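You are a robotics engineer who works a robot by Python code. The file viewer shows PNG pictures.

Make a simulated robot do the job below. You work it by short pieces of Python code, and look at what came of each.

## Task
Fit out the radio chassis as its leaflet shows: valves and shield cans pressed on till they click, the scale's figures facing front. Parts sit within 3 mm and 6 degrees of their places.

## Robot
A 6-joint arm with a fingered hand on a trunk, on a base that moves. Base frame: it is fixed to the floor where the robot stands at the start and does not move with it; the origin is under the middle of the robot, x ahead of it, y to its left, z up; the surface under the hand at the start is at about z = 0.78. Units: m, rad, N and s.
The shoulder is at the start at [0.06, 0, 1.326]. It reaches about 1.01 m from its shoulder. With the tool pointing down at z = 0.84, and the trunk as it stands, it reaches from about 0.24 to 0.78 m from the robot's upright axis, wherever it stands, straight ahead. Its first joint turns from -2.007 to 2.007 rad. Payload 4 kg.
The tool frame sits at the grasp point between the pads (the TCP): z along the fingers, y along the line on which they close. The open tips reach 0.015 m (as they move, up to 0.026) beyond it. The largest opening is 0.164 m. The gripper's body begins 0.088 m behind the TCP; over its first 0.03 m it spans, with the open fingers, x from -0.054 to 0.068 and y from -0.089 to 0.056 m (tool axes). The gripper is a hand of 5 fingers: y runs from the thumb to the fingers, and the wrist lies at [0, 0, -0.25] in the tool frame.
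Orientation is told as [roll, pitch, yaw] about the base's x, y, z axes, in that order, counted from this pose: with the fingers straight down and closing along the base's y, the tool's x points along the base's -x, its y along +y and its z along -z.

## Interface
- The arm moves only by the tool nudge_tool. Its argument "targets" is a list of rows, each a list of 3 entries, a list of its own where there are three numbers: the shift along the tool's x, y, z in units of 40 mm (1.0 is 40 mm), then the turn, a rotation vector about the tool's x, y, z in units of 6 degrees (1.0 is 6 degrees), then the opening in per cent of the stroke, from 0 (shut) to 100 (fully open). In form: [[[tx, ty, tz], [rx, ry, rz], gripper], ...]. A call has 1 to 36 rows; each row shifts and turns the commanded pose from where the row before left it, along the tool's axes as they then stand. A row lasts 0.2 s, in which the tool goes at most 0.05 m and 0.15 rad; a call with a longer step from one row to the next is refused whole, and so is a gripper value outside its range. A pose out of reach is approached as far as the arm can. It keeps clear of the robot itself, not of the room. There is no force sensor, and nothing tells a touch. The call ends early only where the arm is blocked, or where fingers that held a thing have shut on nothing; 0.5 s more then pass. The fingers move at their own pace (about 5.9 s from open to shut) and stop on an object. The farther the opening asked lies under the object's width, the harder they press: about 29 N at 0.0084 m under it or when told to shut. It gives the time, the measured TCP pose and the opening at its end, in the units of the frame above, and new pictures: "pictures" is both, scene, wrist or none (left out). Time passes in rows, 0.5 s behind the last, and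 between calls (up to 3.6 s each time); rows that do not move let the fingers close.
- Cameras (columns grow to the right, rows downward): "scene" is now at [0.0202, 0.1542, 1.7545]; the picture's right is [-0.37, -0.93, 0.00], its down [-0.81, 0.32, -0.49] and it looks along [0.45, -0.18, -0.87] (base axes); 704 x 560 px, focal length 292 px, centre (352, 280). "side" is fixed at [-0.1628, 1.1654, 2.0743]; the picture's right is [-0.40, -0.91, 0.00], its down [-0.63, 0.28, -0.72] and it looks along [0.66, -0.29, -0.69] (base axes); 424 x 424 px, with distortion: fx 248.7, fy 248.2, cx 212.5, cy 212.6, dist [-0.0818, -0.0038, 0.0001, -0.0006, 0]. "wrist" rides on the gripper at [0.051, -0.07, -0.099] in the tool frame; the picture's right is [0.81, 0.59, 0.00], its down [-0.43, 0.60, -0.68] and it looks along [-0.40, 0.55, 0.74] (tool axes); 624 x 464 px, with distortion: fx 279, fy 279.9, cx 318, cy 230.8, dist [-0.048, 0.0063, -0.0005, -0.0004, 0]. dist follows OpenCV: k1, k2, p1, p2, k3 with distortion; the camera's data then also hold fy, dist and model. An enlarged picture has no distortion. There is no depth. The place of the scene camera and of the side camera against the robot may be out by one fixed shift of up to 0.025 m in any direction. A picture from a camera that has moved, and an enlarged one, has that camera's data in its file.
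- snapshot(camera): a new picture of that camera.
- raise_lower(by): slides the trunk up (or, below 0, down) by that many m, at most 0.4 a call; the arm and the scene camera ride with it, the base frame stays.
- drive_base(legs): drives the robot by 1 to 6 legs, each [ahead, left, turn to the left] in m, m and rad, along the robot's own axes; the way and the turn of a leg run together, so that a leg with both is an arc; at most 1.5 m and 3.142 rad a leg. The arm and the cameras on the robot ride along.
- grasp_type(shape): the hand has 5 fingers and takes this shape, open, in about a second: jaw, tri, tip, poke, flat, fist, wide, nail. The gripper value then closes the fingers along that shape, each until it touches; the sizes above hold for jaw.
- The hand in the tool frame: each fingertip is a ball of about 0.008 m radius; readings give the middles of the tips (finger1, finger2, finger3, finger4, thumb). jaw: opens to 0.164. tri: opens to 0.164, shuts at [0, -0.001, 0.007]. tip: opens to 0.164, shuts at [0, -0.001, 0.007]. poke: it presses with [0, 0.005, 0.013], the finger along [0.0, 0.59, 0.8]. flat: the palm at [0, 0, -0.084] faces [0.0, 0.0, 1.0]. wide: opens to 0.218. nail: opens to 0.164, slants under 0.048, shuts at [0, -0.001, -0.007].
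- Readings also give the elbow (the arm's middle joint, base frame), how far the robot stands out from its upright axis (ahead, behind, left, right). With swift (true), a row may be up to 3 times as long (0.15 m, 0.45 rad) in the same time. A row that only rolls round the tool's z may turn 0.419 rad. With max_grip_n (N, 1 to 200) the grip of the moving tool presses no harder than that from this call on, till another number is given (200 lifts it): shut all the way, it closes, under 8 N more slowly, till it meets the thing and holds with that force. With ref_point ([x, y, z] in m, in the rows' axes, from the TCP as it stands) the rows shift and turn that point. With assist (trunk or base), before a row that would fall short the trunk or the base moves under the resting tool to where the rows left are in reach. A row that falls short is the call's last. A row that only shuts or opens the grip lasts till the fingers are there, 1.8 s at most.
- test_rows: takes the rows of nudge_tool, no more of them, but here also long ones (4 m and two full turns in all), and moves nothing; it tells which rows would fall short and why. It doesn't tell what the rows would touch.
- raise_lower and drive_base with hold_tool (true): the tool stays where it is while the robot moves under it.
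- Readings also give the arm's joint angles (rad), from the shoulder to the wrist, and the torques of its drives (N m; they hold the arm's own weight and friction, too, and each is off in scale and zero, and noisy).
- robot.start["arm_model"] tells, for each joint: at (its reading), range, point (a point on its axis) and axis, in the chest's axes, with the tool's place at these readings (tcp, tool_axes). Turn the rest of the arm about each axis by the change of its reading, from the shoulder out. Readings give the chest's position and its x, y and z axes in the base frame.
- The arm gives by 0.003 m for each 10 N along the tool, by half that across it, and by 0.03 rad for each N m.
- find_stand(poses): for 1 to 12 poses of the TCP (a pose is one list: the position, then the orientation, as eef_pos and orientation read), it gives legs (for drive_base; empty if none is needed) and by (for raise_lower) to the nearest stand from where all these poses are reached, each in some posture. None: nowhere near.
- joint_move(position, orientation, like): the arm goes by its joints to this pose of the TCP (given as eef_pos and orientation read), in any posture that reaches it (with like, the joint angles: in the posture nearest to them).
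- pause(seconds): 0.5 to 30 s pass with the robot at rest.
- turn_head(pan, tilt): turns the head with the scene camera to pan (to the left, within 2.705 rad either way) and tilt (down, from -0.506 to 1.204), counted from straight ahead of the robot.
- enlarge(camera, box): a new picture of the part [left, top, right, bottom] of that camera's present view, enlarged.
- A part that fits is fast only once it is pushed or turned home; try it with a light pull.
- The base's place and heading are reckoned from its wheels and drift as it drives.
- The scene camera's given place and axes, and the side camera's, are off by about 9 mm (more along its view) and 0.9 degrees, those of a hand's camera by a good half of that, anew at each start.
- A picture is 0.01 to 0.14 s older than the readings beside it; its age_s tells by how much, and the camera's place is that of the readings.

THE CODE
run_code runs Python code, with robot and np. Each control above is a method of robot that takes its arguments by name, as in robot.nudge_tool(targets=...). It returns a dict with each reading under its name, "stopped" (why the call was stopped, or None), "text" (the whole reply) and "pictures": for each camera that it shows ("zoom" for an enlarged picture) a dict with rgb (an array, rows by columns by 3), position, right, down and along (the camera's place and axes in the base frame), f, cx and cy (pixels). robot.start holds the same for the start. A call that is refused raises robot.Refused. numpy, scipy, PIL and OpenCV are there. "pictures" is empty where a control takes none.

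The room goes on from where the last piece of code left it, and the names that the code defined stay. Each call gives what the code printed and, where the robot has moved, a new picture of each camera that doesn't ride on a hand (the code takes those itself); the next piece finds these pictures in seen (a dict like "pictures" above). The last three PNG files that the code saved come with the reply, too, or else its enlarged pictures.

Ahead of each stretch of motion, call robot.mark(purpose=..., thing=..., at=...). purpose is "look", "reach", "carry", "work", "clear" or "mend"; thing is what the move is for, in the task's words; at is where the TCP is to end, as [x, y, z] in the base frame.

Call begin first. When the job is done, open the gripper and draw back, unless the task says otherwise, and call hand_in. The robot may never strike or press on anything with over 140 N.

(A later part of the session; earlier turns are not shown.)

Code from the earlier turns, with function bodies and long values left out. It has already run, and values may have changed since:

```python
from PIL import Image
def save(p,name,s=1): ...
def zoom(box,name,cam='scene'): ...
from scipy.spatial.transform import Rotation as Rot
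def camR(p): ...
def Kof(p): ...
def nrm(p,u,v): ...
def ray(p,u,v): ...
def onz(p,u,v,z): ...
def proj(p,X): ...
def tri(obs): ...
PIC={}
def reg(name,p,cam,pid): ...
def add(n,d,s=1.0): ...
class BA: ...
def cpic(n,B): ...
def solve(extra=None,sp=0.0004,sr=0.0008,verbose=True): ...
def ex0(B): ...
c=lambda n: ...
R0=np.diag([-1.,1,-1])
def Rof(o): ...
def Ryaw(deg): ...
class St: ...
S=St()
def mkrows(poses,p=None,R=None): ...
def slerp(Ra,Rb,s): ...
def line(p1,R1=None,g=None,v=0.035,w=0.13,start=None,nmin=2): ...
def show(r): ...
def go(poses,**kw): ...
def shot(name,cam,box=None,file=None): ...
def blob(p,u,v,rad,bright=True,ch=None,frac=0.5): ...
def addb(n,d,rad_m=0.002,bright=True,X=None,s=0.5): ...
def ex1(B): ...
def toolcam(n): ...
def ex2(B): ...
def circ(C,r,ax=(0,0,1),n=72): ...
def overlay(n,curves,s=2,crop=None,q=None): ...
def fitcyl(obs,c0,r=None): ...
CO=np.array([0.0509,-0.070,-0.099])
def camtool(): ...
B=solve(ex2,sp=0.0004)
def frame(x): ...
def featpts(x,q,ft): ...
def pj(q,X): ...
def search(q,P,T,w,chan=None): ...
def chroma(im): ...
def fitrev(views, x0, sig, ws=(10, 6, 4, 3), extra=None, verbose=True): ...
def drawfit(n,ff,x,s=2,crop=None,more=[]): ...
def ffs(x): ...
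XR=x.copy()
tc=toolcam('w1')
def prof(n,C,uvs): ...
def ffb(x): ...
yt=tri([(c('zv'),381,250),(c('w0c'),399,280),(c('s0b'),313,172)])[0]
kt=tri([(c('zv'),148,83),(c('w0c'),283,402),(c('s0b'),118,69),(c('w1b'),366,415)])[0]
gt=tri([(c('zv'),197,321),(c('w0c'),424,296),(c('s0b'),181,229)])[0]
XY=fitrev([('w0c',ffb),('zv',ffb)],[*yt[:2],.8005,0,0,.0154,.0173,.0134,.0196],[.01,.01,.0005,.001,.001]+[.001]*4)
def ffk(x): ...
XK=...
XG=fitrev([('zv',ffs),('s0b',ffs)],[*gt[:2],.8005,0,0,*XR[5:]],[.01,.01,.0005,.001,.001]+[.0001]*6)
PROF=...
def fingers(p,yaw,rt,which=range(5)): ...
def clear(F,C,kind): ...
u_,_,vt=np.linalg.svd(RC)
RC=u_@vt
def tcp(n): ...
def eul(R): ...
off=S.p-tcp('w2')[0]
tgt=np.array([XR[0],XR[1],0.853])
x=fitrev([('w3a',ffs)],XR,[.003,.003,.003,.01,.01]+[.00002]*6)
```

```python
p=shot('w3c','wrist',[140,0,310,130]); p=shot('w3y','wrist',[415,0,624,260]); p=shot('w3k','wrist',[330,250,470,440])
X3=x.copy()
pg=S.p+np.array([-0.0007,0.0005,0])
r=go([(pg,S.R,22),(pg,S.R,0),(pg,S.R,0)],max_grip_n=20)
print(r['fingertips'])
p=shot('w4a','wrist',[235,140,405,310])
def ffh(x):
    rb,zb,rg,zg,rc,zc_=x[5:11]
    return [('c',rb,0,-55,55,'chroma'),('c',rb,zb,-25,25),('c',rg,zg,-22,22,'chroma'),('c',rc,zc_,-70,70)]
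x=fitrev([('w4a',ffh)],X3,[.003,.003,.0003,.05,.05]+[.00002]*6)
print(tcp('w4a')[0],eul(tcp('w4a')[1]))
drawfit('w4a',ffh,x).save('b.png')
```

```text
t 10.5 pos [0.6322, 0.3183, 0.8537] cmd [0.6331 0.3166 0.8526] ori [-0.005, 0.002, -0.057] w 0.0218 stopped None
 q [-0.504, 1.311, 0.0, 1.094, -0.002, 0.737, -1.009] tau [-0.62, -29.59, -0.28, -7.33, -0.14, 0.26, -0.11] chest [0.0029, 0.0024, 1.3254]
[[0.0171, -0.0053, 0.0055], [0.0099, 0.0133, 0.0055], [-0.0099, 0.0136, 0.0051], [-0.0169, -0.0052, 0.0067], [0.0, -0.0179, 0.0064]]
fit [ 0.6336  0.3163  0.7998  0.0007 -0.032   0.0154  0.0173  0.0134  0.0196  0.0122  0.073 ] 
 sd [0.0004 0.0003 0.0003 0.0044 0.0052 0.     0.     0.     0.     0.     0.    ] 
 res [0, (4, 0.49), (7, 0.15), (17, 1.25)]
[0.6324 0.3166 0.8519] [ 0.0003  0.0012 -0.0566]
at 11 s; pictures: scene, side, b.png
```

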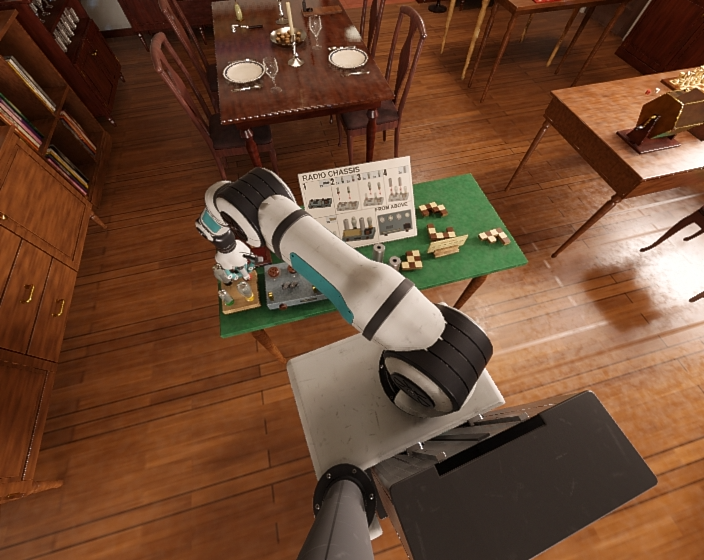

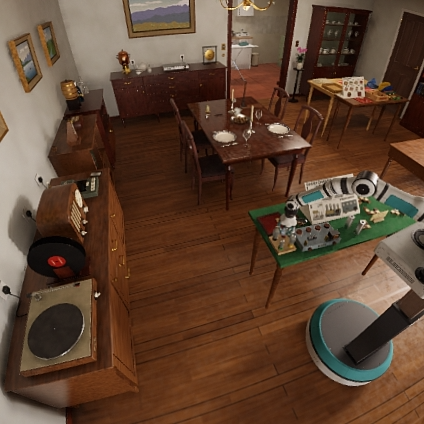

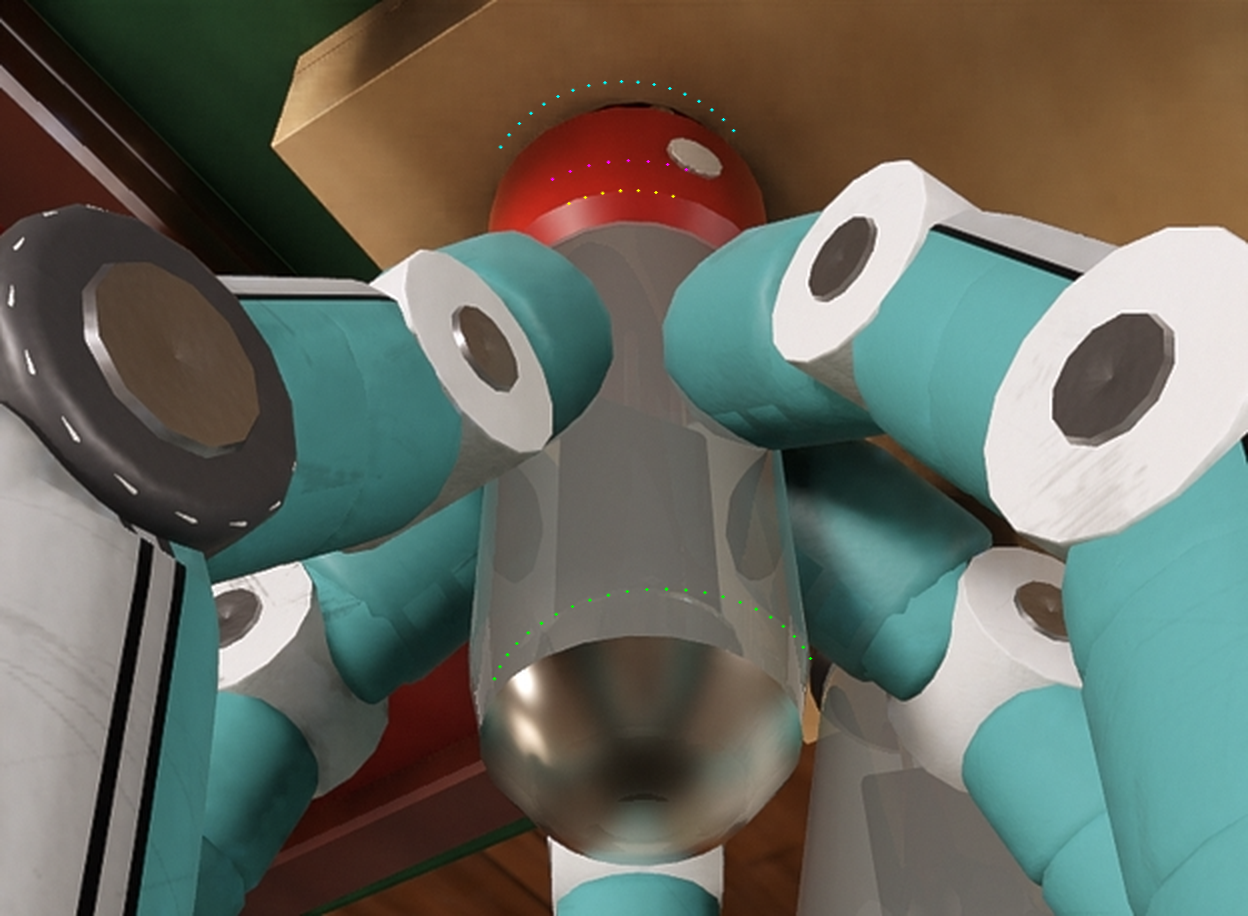

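```python
def path(wps,g=None,v=0.035,w=0.13,acc=0.012,rnd=0.03,start=None):
    # wps: list of (p,R); rounded corners, trapezoid speed
    p0,Ra,g0=start if start else (S.p,S.R,S.g); g=g0 if g is None else g
    k=v/w; P=[np.r_[p0,0,0,0]]; Rp=Ra
    for p_,R_ in wps:
        R_=Rp if R_ is None else R_; Rp=R_; P.append(np.r_[p_,k*Rot.from_matrix(R_@Ra.T).as_rotvec()])
    P=np.array(P); dist=lambda d:np.maximum(np.linalg.norm(d[...,:3],axis=-1),np.linalg.norm(d[...,3:],axis=-1))
    D=[P[0]]
    for i in range(1,len(P)-1):
        a,b=P[i-1]-P[i],P[i+1]-P[i]; ra=min(rnd,dist(a)/2); rb=min(rnd,dist(b)/2); A_=P[i]+a/dist(a)*ra; B_=P[i]+b/dist(b)*rb
        for t in np.linspace(0,1,12): D.append((1-t)**2*A_+2*t*(1-t)*P[i]+t*t*B_)
    D.append(P[-1]); D=np.array(D); L=np.r_[0,np.cumsum(dist(np.diff(D,axis=0))+1e-9)]
    vm=min(v,np.sqrt(acc*L[-1])); ta=vm/acc; T=L[-1]/vm+ta; n=int(np.ceil(T)); out=[]
    for i in range(1,n+1):
        t=T*i/n; s=.5*acc*t*t if t<ta else (L[-1]-.5*acc*(T-t)**2 if t>T-ta else vm*(t-ta/2))
        q=np.array([np.interp(s,L,D[:,j]) for j in range(6)]); out.append((q[:3],Rot.from_rotvec(q[3:]/k).as_matrix()@Ra,g(s) if callable(g) else g))
    return out
def ffsock(x):
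    ro,zo,ri=x[5:8]
    return [('c',ri,0,-70,70),('c',ro,zo,-70,70),('c',ri,0,150,210,'chroma'),('l',ro,-0.012,ro,zo,1,'chroma'),('l',ro,-0.012,ro,zo,-1,'chroma')]
c4=(B.X['h4F']+B.X['h4K'])/2; print(c4,(B.X['h4L']+B.X['h4R'])/2)
xs=fitrev([('w1a',ffsock),('zk',ffsock),('w0a',ffsock)],[*c4[:2],c4[2]+.0005,0,0,.018,-.002,.016],[.003,.003,.003,.0002,.0002,.002,.002,.002])
drawfit('w1a',ffsock,xs,3,[90,20,350,250]).save('a.png')
SO=xs[:3]-c4; print('socket centre offset',SO)
def sock(i): return (B.X['h%dF'%i]+B.X['h%dK'%i])/2+SO
dd=B.X['d1']-B.X['d4']; FRONT=np.degrees(np.arctan2(dd[1],dd[0]))+90; print(FRONT,sock(1))
tg=sock(1)+[0.0007,0,0.083]
robot.mark(purpose='carry',thing='red valve',at=list(map(float,sock(1)+[0,0,0.051])))
ps=path([(S.p+[0,0,0.078],None),(np.r_[tg[:2],S.p[2]+0.078]+[0.003,0.012,0],Ryaw(-38)),(tg,Ryaw(-41))],v=0.03,acc=0.008,rnd=0.025)
print(len(ps),min(min(clear(fingers(p_,np.degrees(eul(R_)[2]),0.018),C,k) for C,k in((XK,'k'),(XY,'y'))) for p_,R_,g_ in ps))
r=go(ps)
p=shot('w5','wrist'); p=shot('w5a','wrist',[225,115,415,305],'b.png'); p=shot('s5','side',[282,203,322,243],'c.png')
```

```text
[0.5708 0.0143 0.836 ] [0.5721 0.0141 0.836 ]
fit [0.5721 0.0146 0.8361 0.     0.     0.0177 0.0005 0.0175] 
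 sd [0.0001 0.0001 0.0001 0.0002 0.0002 0.0001 0.0002 0.    ] 
 res [(22, 0.17), (22, 0.19), (10, 0.13), (6, 0.56), (7, 4.02), (22, 0.21), (22, 0.14), (10, 0.3), (7, 1.12), (8, 0.74), (23, 0.31), (23, 0.1), (10, 0.15), (8, 1.69), (8, 0.87)]
socket centre offset [0.0013 0.0003 0.0001]
170.65372105506674 [0.6063 0.222  0.8361]
12 0.008809986076209064
t 13.3 pos [0.6057, 0.2213, 0.9188] cmd [0.607  0.222  0.9191] ori [-0.001, 0.0, -0.715] w 0.0218 stopped None
 q [-0.386, 1.016, 0.0, 1.51, 0.003, 0.614, -0.471] tau [-0.17, -26.83, -0.25, -6.89, -0.12, 0.27, -0.16] chest [0.0028, 0.0019, 1.3254]
at 13 s; pictures: scene, side, a.png, b.png, c.png
```

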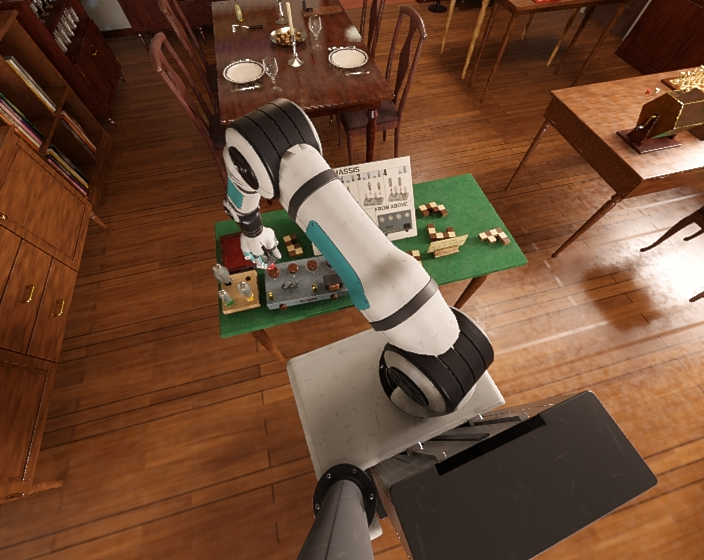

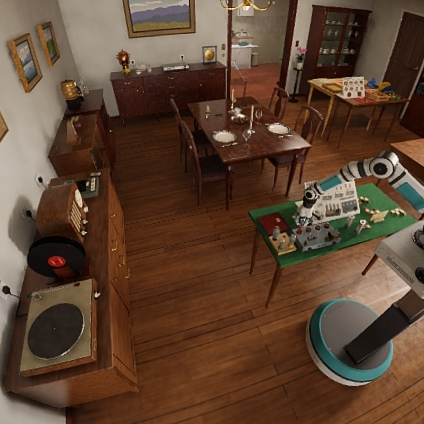

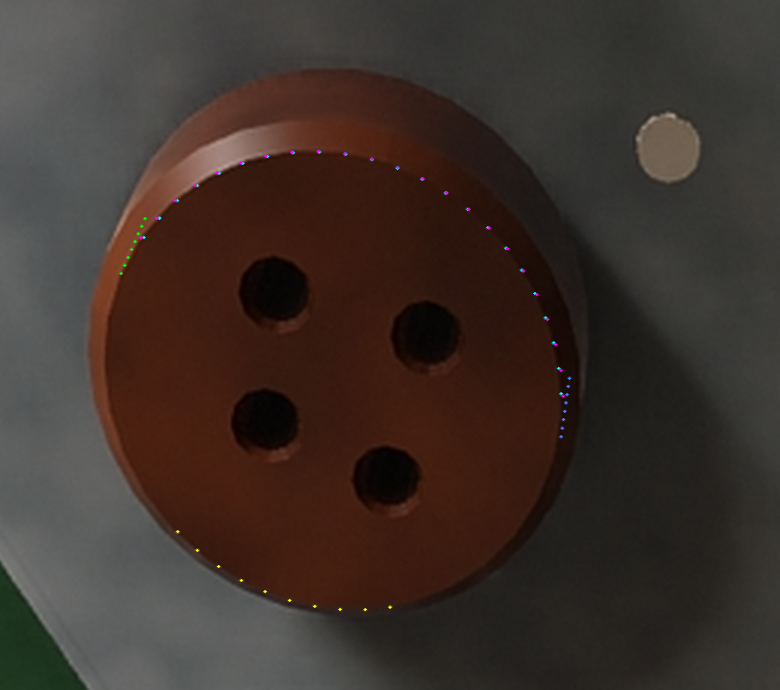

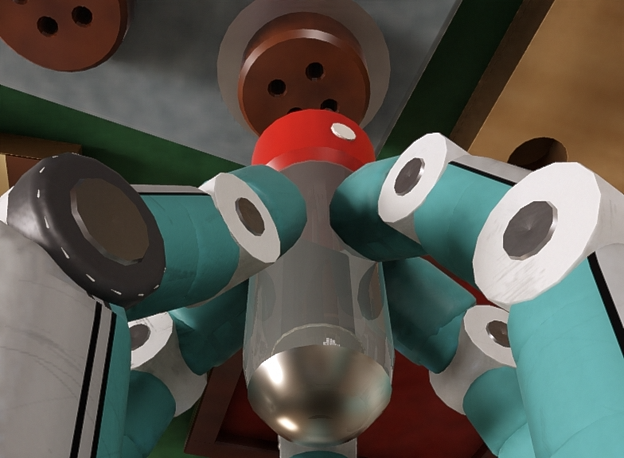

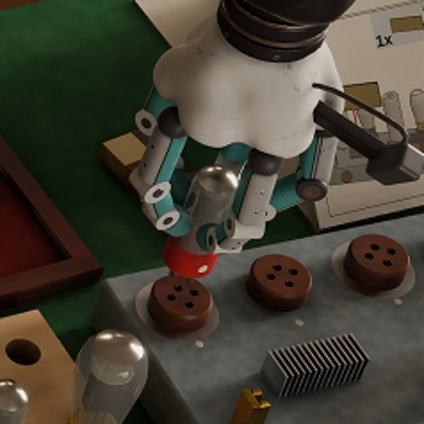

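```python
def sock(i): return (B.X['h%dL'%i]+B.X['h%dR'%i])/2
def auto(n,keys,s=0.7):
    q=cpic(n,B)
    for k in keys:
        uv=proj(q,B.X[k]); H,W=q['rgb'].shape[:2]
        if not(6<uv[0]<W-6 and 6<uv[1]<H-6): print('out',n,k); continue
        addb(n,{k:tuple(uv)},0.0021,k[0]!='h',s=s)
p=shot('w5b','wrist',[275,85,385,195]); p=shot('w5c','wrist',[170,60,290,160])
p=shot('c5','scene',[243,232,303,292]); p=shot('s5b','side',[286,214,314,242])
auto('w5b',['h1F','h1R','d1'],1.0); auto('w5c',['h2F','h2R','h2L','h2K','d2'],1.0)
auto('s5',['d1','d2','d3','h1F','h1L','h1R','h2F','h2L','h2R','h2K','h3F','h3L','h3R','h3K'])
auto('c5',['d1','h1F','h1L','h1R','d2','h2F','h2L','h2R'])
B=solve(ex2,sp=0.0004,sr=0.0012)
def ffh2(x):
    rb,zb,rg,zg,rc,zc_=x[5:11]
    return [('c',rb,0,-70,70,'chroma'),('l',rb,0.003,rb,0.016,1,'chroma'),('l',rb,0.003,rb,0.016,-1,'chroma')]
T,R=tcp('w5'); print(T,eul(R))
x=np.r_[T+[0.001,0.001,-0.0505],0,0,XR[5:]]
x=fitrev([('w5a',ffh),('w5b',ffh),('s5b',ffh2)],x,[.003,.003,.003,.05,.05]+[.00002]*6,ws=(8,6,4,3,3))
drawfit('w5a',ffh,x,2,[150,0,480,458]).save('a.png'); drawfit('c5',ffs,x,2).save('b.png'); drawfit('s5b',ffs,x,2).save('c.png')
```

```text
miss w5b h1F (np.float64(287.5541933132787), np.float64(243.54047211884688)) (274.53267987869003, 245.4022219407807, 14.250673927406327)
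miss w5b h1R (np.float64(222.69450704956154), np.float64(271.7394282511948)) (209.99423903163864, 273.99039179309756, 13.923028430838189)
miss w5b d1 (np.float64(338.3933895348921), np.float64(89.61240572362328)) (324.1153414563547, 92.89818037330447, 14.93771167933152)
miss w5c h2F (np.float64(260.38005962991946), np.float64(197.7897513139178)) (246.5147782011635, 202.79257011115482, 18.609705966725112)
miss w5c h2R (np.float64(191.52810085272165), np.float64(235.10164328134329)) (178.61110534783697, 240.06213667340592, 18.115669809738975)
miss w5c h2L (np.float64(308.6087685621917), np.float64(278.7226358187706)) (295.45708696169373, 283.33474692948175, 17.38033607236688)
miss w5c h2K (np.float64(245.2289153542814), np.float64(296.843752314646)) (232.59301414382168, 301.446953681592, 16.821934752500674)
miss w5c d2 (np.float64(314.86339540629143), np.float64(14.07510728986233)) (299.06445569452563, 20.460216273750778, 18.480976918853813)
rms 0.2656278426008313 bad []
wrist [-0.0024 -0.0043  0.0038  0.0129 -0.0002  0.0067] [0.0004 0.0006 0.0015 0.0022 0.0027 0.0034]
scene [ 0.0017  0.0199  0.0126 -0.0036  0.0018 -0.0068] [0.0044 0.0042 0.0021 0.0043 0.0042 0.0013]
side [ 0.0044  0.0063  0.0204 -0.0101 -0.0135  0.0043] [0.0067 0.0078 0.0067 0.0047 0.0047 0.0016]
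pose 0 [-0.0001 -0.     -0.     -0.0003  0.0005  0.0002]
pose 1 [ 0.0002 -0.      0.0001  0.0001 -0.0005 -0.0005]
pose 2 [-0.0001  0.0001 -0.0001  0.0001  0.0002  0.0001]
[0.6062 0.2225 0.9186] [ 0.0031 -0.0014 -0.7167]
fit [ 0.6101  0.2227  0.8655 -0.0048  0.0048  0.0155  0.0173  0.0134  0.0196  0.0122  0.073 ] 
 sd [0.0001 0.0001 0.0003 0.0018 0.0027 0.0001 0.     0.     0.     0.     0.    ] 
 res [(18, 0.86), (8, 0.4), (7, 0.04), (23, 0.26), (18, 0.49), (8, 0.79), (7, 0.18), 0, (23, 0.5), (7, 0.25), (8, 0.44)]
at 13 s; pictures: a.png, b.png, c.png
```

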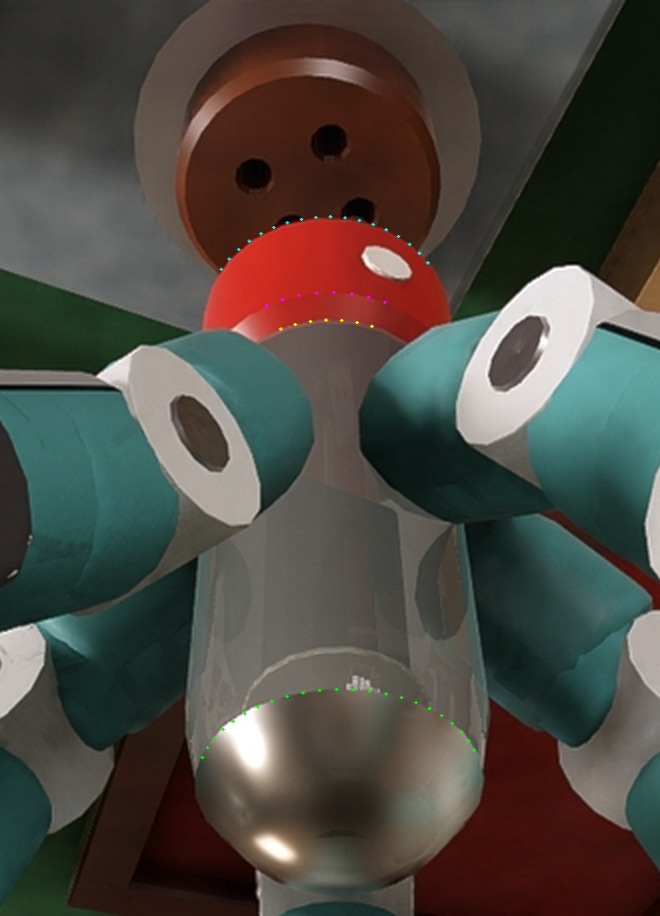

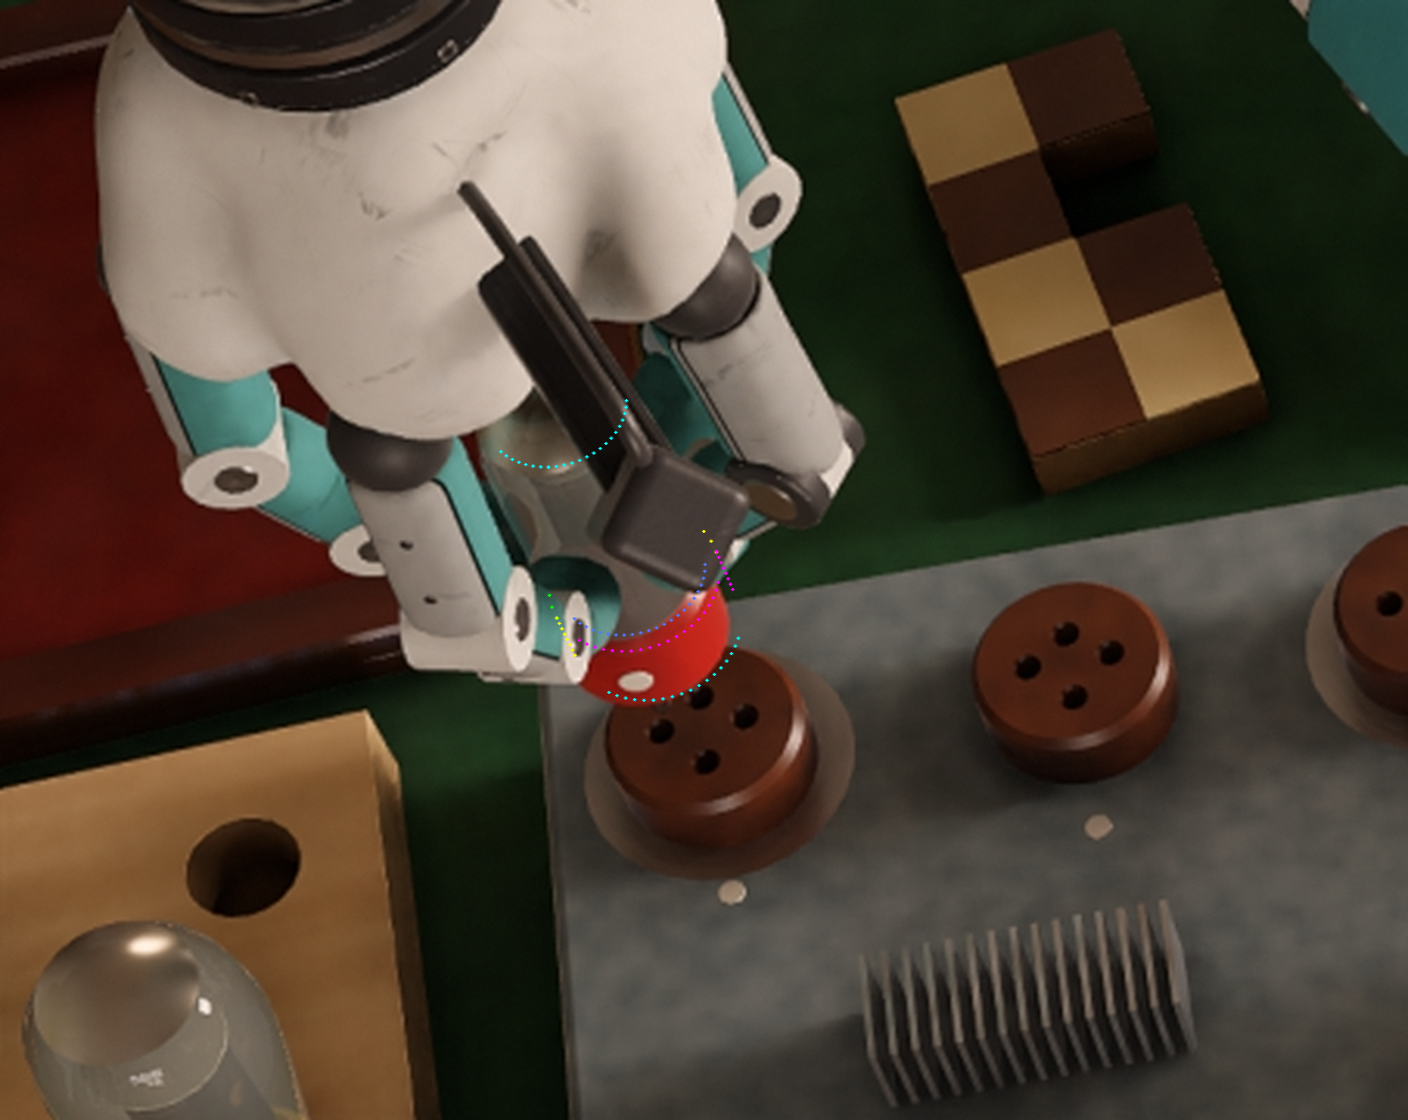

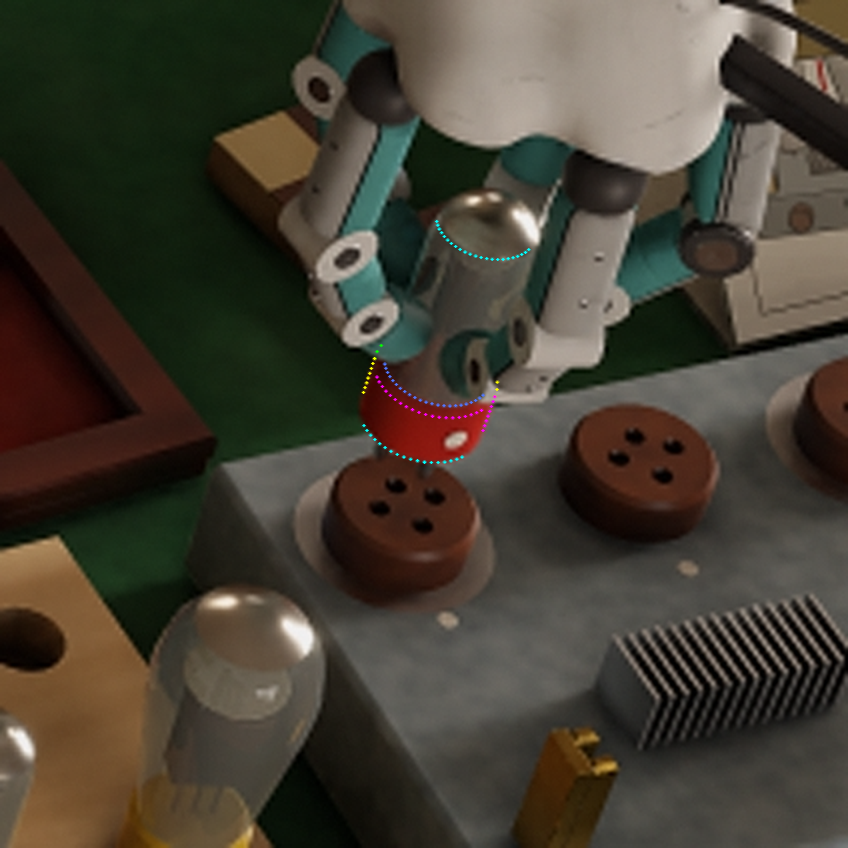

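```python
def auto(n,keys,s=0.7,shift=(0,0)):
    q=cpic(n,B)
    for k in keys:
        uv=proj(q,B.X[k])+shift; H,W=q['rgb'].shape[:2]; rad=0.0021*q['f']/((B.X[k]-q['position'])@q['along'])
        if not(rad*1.3<uv[0]<W-rad*1.3 and rad*1.3<uv[1]<H-rad*1.3): print('out',n,k); continue
        b=blob(q,*uv,rad,k[0]!='h')
        if b is None or np.hypot(b[0]-uv[0],b[1]-uv[1])>1.3*rad: print('miss',n,k,uv,b); continue
        addb(n,{k:b[:2]},0.0021,k[0]!='h',s=s)
auto('w5b',['h1F','h1R','d1'],1.0); auto('w5c',['h2F','h2R','h2L','h2K'],1.0)
auto('s5b',['d1','d2','h1F','h1L','h1R','h2F','h2L','h2R','h2K'])
auto('w3c',['h1L'],2.0)
add('w3a',{'blkKR':(139.8,46),'rdot':(351.5,34.3)}); add('w4a',{'blkKR':(135.3,72.3)})
add('c5',{'blkKR':(182.7,355)},1.0)
Xd=np.array([0.593,0.226,0.876])
addb('w5a',{'rd5':(343,131)},0.0025,X=Xd,s=1); addb('c5',{'rd5':(318,340.5)},0.0025,X=Xd); addb('s5b',{'rd5':(228,220)},0.0025,X=Xd)
def ex2(B): return ex1(B)+list((B.cam['wrist'][:3]-np.array([-0.0023,-0.0048,0.006]))/np.array([.0005,.0012,.003]))
B=solve(ex2,sp=0.0004,sr=0.0012)
print(B.X['rd5'],B.X['rdot'],B.X['d1'],sock(1),'tool off',RC@B.cam['wrist'][:3])
def ffh3(x):
    rb,zb,rg,zg,rc,zc_=x[5:11]
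    return [('c',rb,0,-50,70,'chroma')]
x=np.r_[B.X['rd5']+[0.0155,-0.0025,-0.0088],0,0,XR[5:]]
x=fitrev([('w5a',ffh),('w5b',ffh),('s5b',ffh2),('c5',ffh3)],x,[.003,.003,.003,.05,.05]+[.00005]*6,ws=(8,6,4,3,3))
d=frame(x)[1].T@(B.X['rd5']-x[:3]); print(np.hypot(*d[:2]),d[2],np.degrees(np.arctan2(d[1],d[0]))%360)
drawfit('w5a',ffh,x,2,[150,0,480,458]).save('a.png'); drawfit('c5',ffs,x,3,[200,180,460,470]).save('b.png'); drawfit('s5b',ffs,x,3,[120,70,320,330]).save('c.png')
```

```text
rms 0.3233393234562157 bad []
wrist [-0.0023 -0.0049  0.0001  0.0149  0.0008  0.0087] [0.0004 0.0011 0.0015 0.0016 0.0017 0.0026]
scene [ 0.0053  0.0185  0.0106 -0.0051  0.0013 -0.0067] [0.0034 0.0035 0.0022 0.0035 0.0032 0.0012]
side [ 0.0066  0.0096  0.0186 -0.0077 -0.013   0.0045] [0.0059 0.0067 0.006  0.004  0.0041 0.0014]
pose 0 [-0.0001 -0.0001 -0.     -0.0001  0.0005  0.0003]
pose 1 [ 0.0003  0.     -0.     -0.     -0.0007 -0.0003]
pose 2 [-0.0001  0.     -0.0001  0.      0.0002  0.    ]
pose 3 [-0.0001  0.0001  0.0001  0.0001  0.0002  0.0003]
pose 4 [ 0.0001 -0.0001  0.     -0.0002 -0.0002 -0.0001]
pose 5 [-0.0001  0.0001  0.0001  0.0002  0.0002 -0.0004]
[0.5906 0.2256 0.8782] [0.6161 0.3065 0.8112] [0.5753 0.2243 0.8231] [0.6039 0.2193 0.8376] tool off [ 0.0002 -0.0042  0.0033]
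fit [ 0.6061  0.2223  0.8694  0.0017 -0.0062  0.0156  0.0177  0.0134  0.0196  0.0122  0.073 ] 
 sd [0.0001 0.0001 0.0003 0.0017 0.0035 0.0001 0.0001 0.     0.     0.     0.0001] 
 res [(18, 0.72), (8, 0.12), (7, 0.05), (23, 0.24), (18, 0.42), (8, 0.37), (7, 0.15), 0, (23, 0.99), (7, 1.03), (8, 0.7), (20, 0.75)]
0.01575747279096152 0.008904086530058503 167.8135513673787
at 13 s; pictures: a.png, b.png, c.png
```

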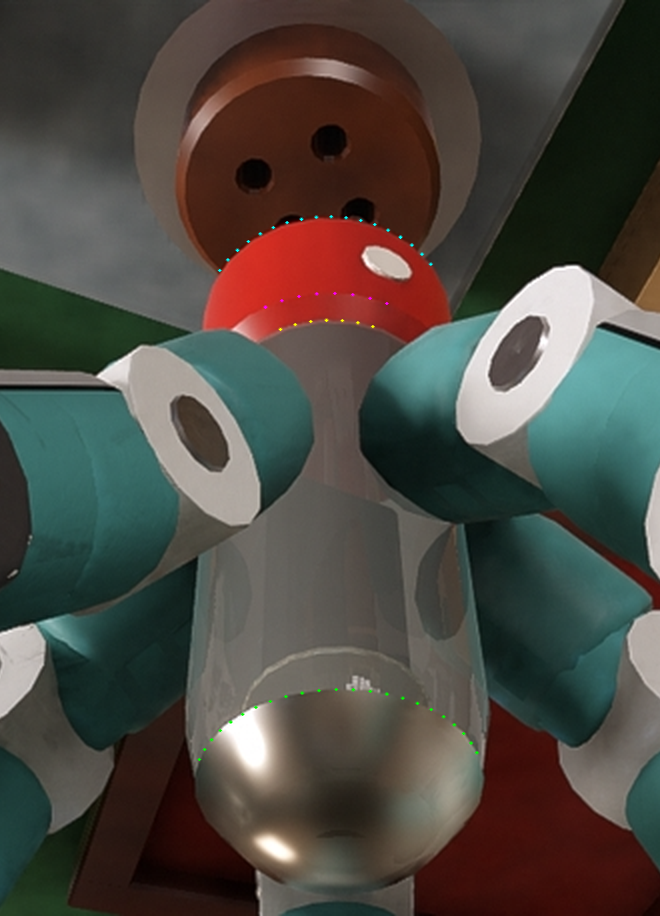

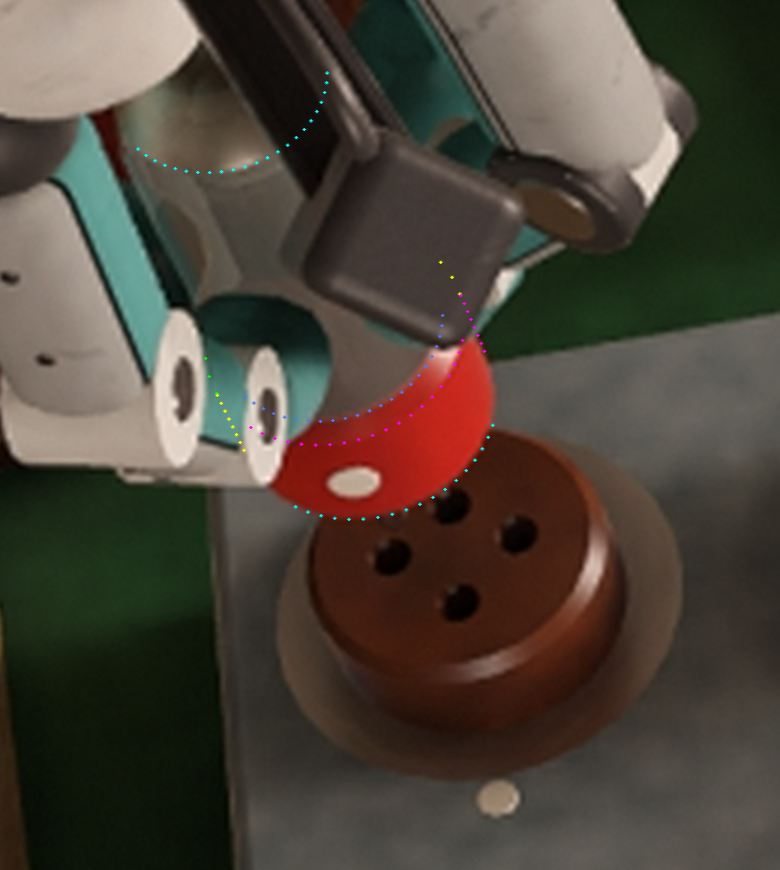

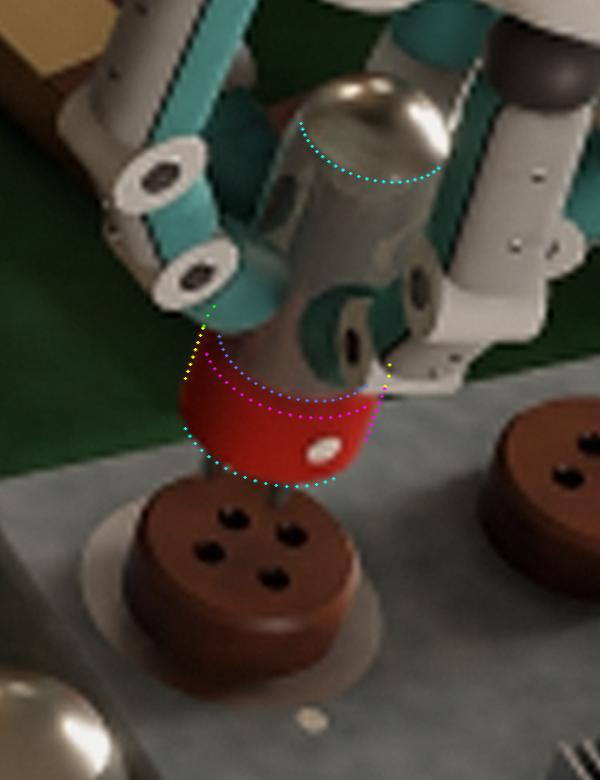

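```python
XR5=x.copy()
a=np.radians(167.8); pF=x[:3]+0.0085*np.array([np.cos(a),np.sin(a),0])
print('pin tip',prof('s5b',pF,[(120+279/3,70+503/3)]),x[2]-0.8005)
def correction(x,azdot,target,azt=None):
    azt=FRONT if azt is None else azt
    C,Rv=frame(x); dR=Rot.from_euler('z',np.radians(azt-azdot)).as_matrix()@Rv.T
    return np.array(target)+dR@(S.p-C),dR@S.R
dd=B.X['d1']-B.X['d4']; FRONT=np.degrees(np.arctan2(dd[1],dd[0]))+90
xx=x.copy(); xx[3:5]*=0.5
p1,R1=correction(xx,167.8,sock(1)+[0,0,0.019]); print(FRONT,p1,eul(R1))
r=go(line(p1,R1,v=0.007))
p=shot('w6a','wrist',[225,115,415,305]);p=shot('w6b','wrist',[275,95,385,205]); p=shot('w6c','wrist',[160,70,280,170]); p=shot('c6','scene',[243,237,303,297]); p=shot('s6b','side',[286,214,314,242])
T5,R5=tcp('w5'); T,R=tcp('w6a'); print(T,eul(R))
Xd=T+R@R5.T@(B.X['rd5']-T5)
for n in('w6b','c6','s6b'):
    uv=proj(cpic(n,B),Xd); b=blob(PIC[n][0],*uv,0.0025*PIC[n][0]['f']/np.linalg.norm(Xd-PIC[n][0]['position'])); addb(n,{'rd6':b[:2]},0.0025,X=Xd,s=1.5 if n[0]=='w' else .5)
auto('w6b',['d1'],1.0); auto('w6c',['h2F','h2R','h2L','h2K','d2'],1.0); auto('s6b',['d1','d2']); auto('c6',['d1','d2'])
B=solve(ex2,sp=0.0004,sr=0.0012)
x=np.r_[T+R@R5.T@(XR5[:3]-T5),0,0,XR5[5:]]; print('pred',x[:3])
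x=fitrev([('w6a',ffh),('w6b',ffh),('s6b',ffh2),('c6',ffh3)],x,[.003,.003,.0005,.05,.05]+[.00003]*6,ws=(8,6,4,3,3))
d=frame(x)[1].T@(B.X['rd6']-x[:3]); print(np.hypot(*d[:2]),d[2],np.degrees(np.arctan2(d[1],d[0]))%360,'err',x[:3]-sock(1))
drawfit('w6b',ffh,x,1).save('a.png'); drawfit('c6',ffh3,x,3,[200,130,460,420]).save('b.png'); drawfit('s6b',ffh3,x,3,[120,70,320,330]).save('c.png')
```

```text
pin tip [(0.0007, 0.0564)] 0.06892768343749345
170.62391062650153 [0.6051 0.2191 0.9063] [-0.0027  0.0018 -0.6663]
t 14.4 pos [0.6028, 0.2198, 0.907] cmd [0.6051 0.2191 0.9063] ori [-0.007, 0.002, -0.665] w 0.0218 stopped None
 q [-0.382, 1.038, 0.0, 1.504, 0.0, 0.602, -0.522] tau [-0.75, -27.42, -0.2, -6.28, -0.11, 0.24, -0.13] chest [0.0028, 0.0019, 1.3254]
[0.6046 0.2182 0.907 ] [-0.0025 -0.0015 -0.6648]
out w6c d2
rms 0.33031074498033525 bad []
wrist [-0.0023 -0.0051 -0.0016  0.0148  0.0008  0.0085] [0.0004 0.0011 0.0015 0.0016 0.0016 0.0024]
scene [ 0.0073  0.0186  0.0097 -0.0048  0.0006 -0.0069] [0.0033 0.0034 0.0022 0.0034 0.0031 0.0011]
side [ 0.0077  0.0079  0.0178 -0.0084 -0.0129  0.0044] [0.0057 0.0064 0.0059 0.0039 0.004  0.0014]
pose 0 [-0.0001 -0.0001 -0.     -0.0001  0.0004  0.0002]
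pose 1 [ 0.0003 -0.     -0.     -0.     -0.0007 -0.0003]
pose 2 [-0.0001  0.     -0.0001  0.      0.0002  0.0001]
pose 3 [-0.      0.      0.0001  0.0001  0.0002  0.0003]
pose 4 [ 0.0002 -0.0002  0.     -0.0002 -0.0002 -0.0002]
pose 5 [ 0.0002 -0.0005  0.0001 -0.0006 -0.0003 -0.0007]
pose 6 [-0.0005  0.0009 -0.0001  0.0009  0.0007  0.0003]
pred [0.6044 0.2178 0.8578]
fit [ 0.6027  0.2185  0.8582 -0.0012 -0.0008  0.0156  0.0177  0.0134  0.0196  0.0122  0.073 ] 
 sd [0.0001 0.0001 0.0002 0.0015 0.0022 0.     0.     0.     0.     0.     0.    ] 
 res [(18, 0.5), (8, 0.25), (7, 0.0), (22, 0.01), (18, 0.26), (8, 0.38), (7, 0.25), 0, (23, 0.51), (8, 0.25), (8, 0.24), (20, 1.0)]
0.01597549627896188 0.009313175823505616 171.62806688830008 err [-0.0005  0.0002  0.0196]
at 14 s; pictures: scene, side, a.png, b.png, c.png
```

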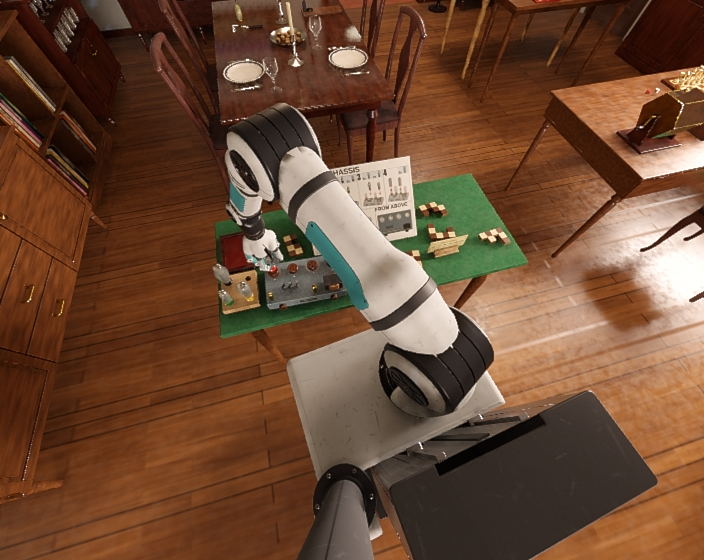

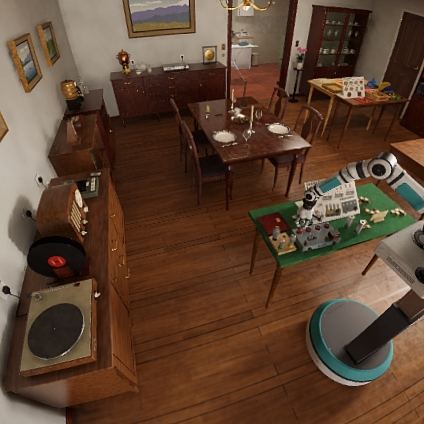

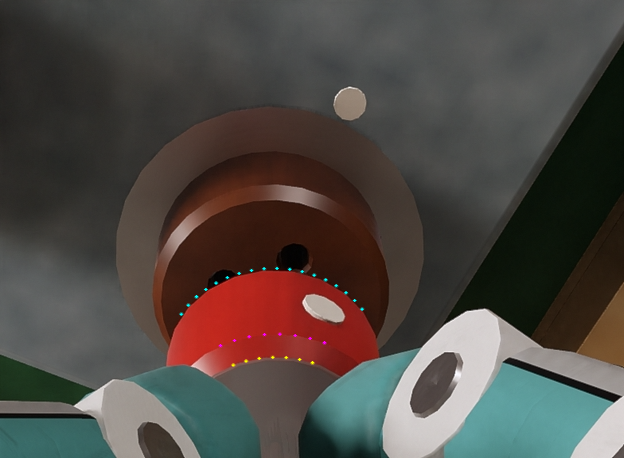

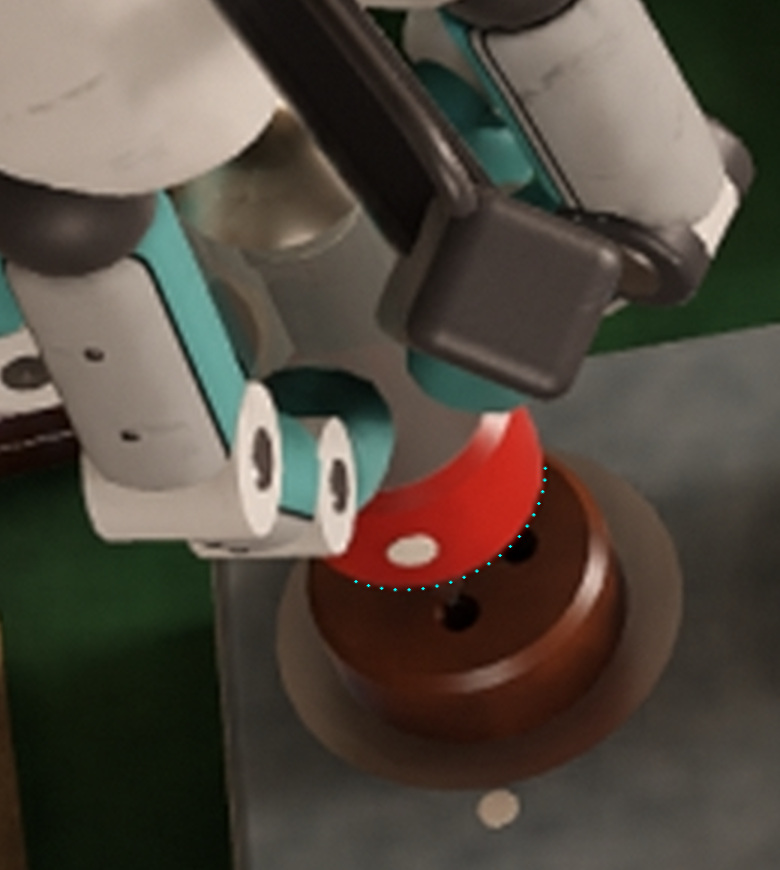

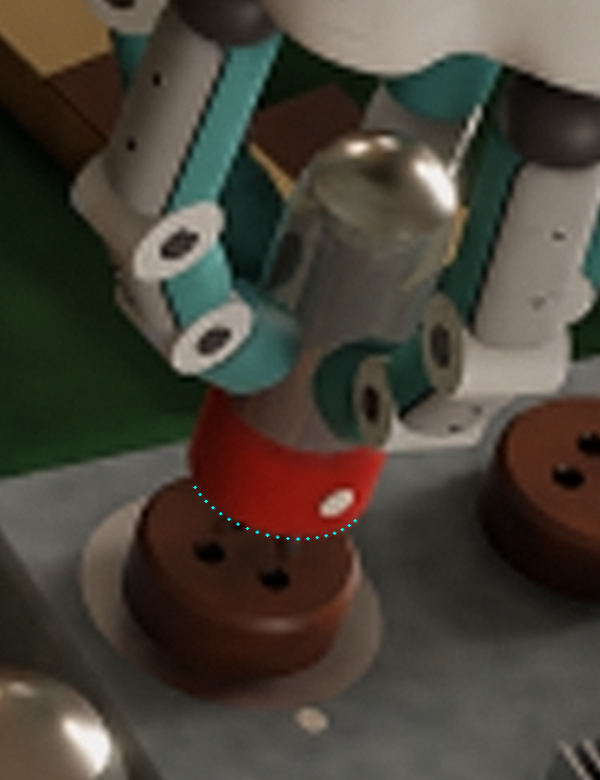

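```python
XR6=x.copy(); XV=x.copy(); PV='w6a'
def camframe(n): q=cpic(n,B); return q['position'],camR(q)
def held(tag,dots,ffw=ffh,cbox=None,sbox=None,wbox=([225,115,415,305],[270,105,380,215]),wd=None,extra_w=None,rd=0.0025,use_side=True,use_scene=True,dotviews='wcs',ff2=ffh2,ff3=ffh3):
    global B,XV,PV,AZ
    wa,wb,cn,sn='w%sa'%tag,'w%sb'%tag,'c%s'%tag,'s%s'%tag
    shot(wa,'wrist',wbox[0]); shot(wb,'wrist',wbox[1])
    o0,Q0=camframe(PV); o1,Q1=camframe(wa); C=o1+Q1@Q0.T@(XV[:3]-o0); locC=Q0.T@(XV[:3]-o0); locA=Q0.T@frame(XV)[1][:,2]
    a=np.radians(AZ); locD=Q0.T@(XV[:3]+frame(XV)[1]@[0.0158*np.cos(a),0.0158*np.sin(a),0.009]-o0)
    for n,cam,h in((cn,'scene',30),(sn,'side',15)):
        uv=proj(cpic((seen[cam],cam,0),B),C+[0,0,0.015]); shot(n,cam,[uv[0]-h,uv[1]-h,uv[0]+h,uv[1]+h])
    Xd=o1+Q1@locD
    for n in(wb,cn,sn):
        if n[0] not in dotviews: continue
        uv=proj(cpic(n,B),Xd); b=blob(PIC[n][0],*uv,rd*PIC[n][0]['f']/np.linalg.norm(Xd-PIC[n][0]['position']))
        if b: addb(n,{'v'+tag:b[:2]},rd,X=Xd,s=1.5 if n[0]=='w' else .5)
    auto(wb,dots if wd is None else wd,1.0); auto(sn,dots); auto(cn,dots)
    B=solve(ex2,sp=0.0007,sr=0.0017,verbose=False); print('bad',[(a,b,e.round(1)) for a,b,e in B.res if np.abs(e).max()>2.5],B.cam['wrist'])
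    o1,Q1=camframe(wa); A=Q1@locA; x=np.r_[o1+Q1@locC,-A[1],A[0],XV[5:]]; xp=x.copy()
    if 'v'+tag in B.X: x[:3]+=B.X['v'+tag]-(o1+Q1@locD)
    x=fitrev([(wa,ffw),(wb,ffw)]+([(sn,ff2)] if use_side else [])+([(cn,ff3)] if use_scene else []),x,[.002,.002,.0005,.05,.05]+[.00002]*(len(x)-5),ws=(8,6,4,3,3))
    print('moved in hand',x[:5]-xp[:5])
    if 'v'+tag in B.X:
        d=frame(x)[1].T@(B.X['v'+tag]-x[:3]); AZ=np.degrees(np.arctan2(d[1],d[0]))%360; print('dot r,z,az',np.hypot(*d[:2]),d[2],AZ)
    XV=x; PV=wa
    ims=[drawfit(wa,ffw,x,1),drawfit(wb,ffw,x,1),drawfit(cn,ff3,x,2,[200,130,512,420]),drawfit(sn,ff3,x,2,[56,60,368,350])]
    im=Image.new('RGB',(1248,458+580)); [im.paste(i,p_) for i,p_ in zip(ims,[(0,0),(624,0),(0,458),(624,458)])]; im.save('a.png')
    return x
AZ=171.6
robot.mark(purpose='work',thing='red valve',at=list(map(float,S.p-[0,0,0.02])))
p1=S.p+[0.0004,-0.0001,-0.004]; R1=Rot.from_euler('z',np.radians(-0.6)).as_matrix()@S.R
r=go([(p1-[0,0,d],R1,0) for d in(-0.002,0.001,0.004,0.007,0.010,0.012)])
x=held('7',['d1']); print('err',x[:3]-sock(1))
```

```text
t 15.8 pos [0.6037, 0.2197, 0.8907] cmd [0.6055 0.219  0.8903] ori [-0.007, 0.003, -0.674] w 0.0219 stopped None
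 q [-0.38, 1.079, 0.0, 1.475, 0.002, 0.593, -0.517] tau [-0.13, -27.64, -0.07, -7.33, -0.25, -0.05, -0.16] chest [0.0027, 0.0019, 1.3254]
bad [] [-0.0023 -0.0051 -0.0014  0.0147  0.0008  0.0086]
fit [0.6039 0.2185 0.8419 0.0007 0.0178 0.0156 0.0177 0.0134 0.0196 0.0122 0.073 ] 
 sd [0.0001 0.0001 0.0002 0.0015 0.002  0.     0.     0.     0.     0.     0.    ] 
 res [(18, 0.5), (7, 0.23), (7, 0.01), (23, 0.23), (18, 0.72), (7, 0.24), (7, 0.26), 0, (23, 0.28), (8, 0.6), (8, 1.72), (20, 1.01)]
moved in hand [-0.0004  0.0002 -0.0005  0.0028  0.016 ]
dot r,z,az 0.016146845221696463 0.009822058726849946 171.7620437696362
err [0.0005 0.0002 0.0034]
at 16 s; pictures: scene, side, a.png
```

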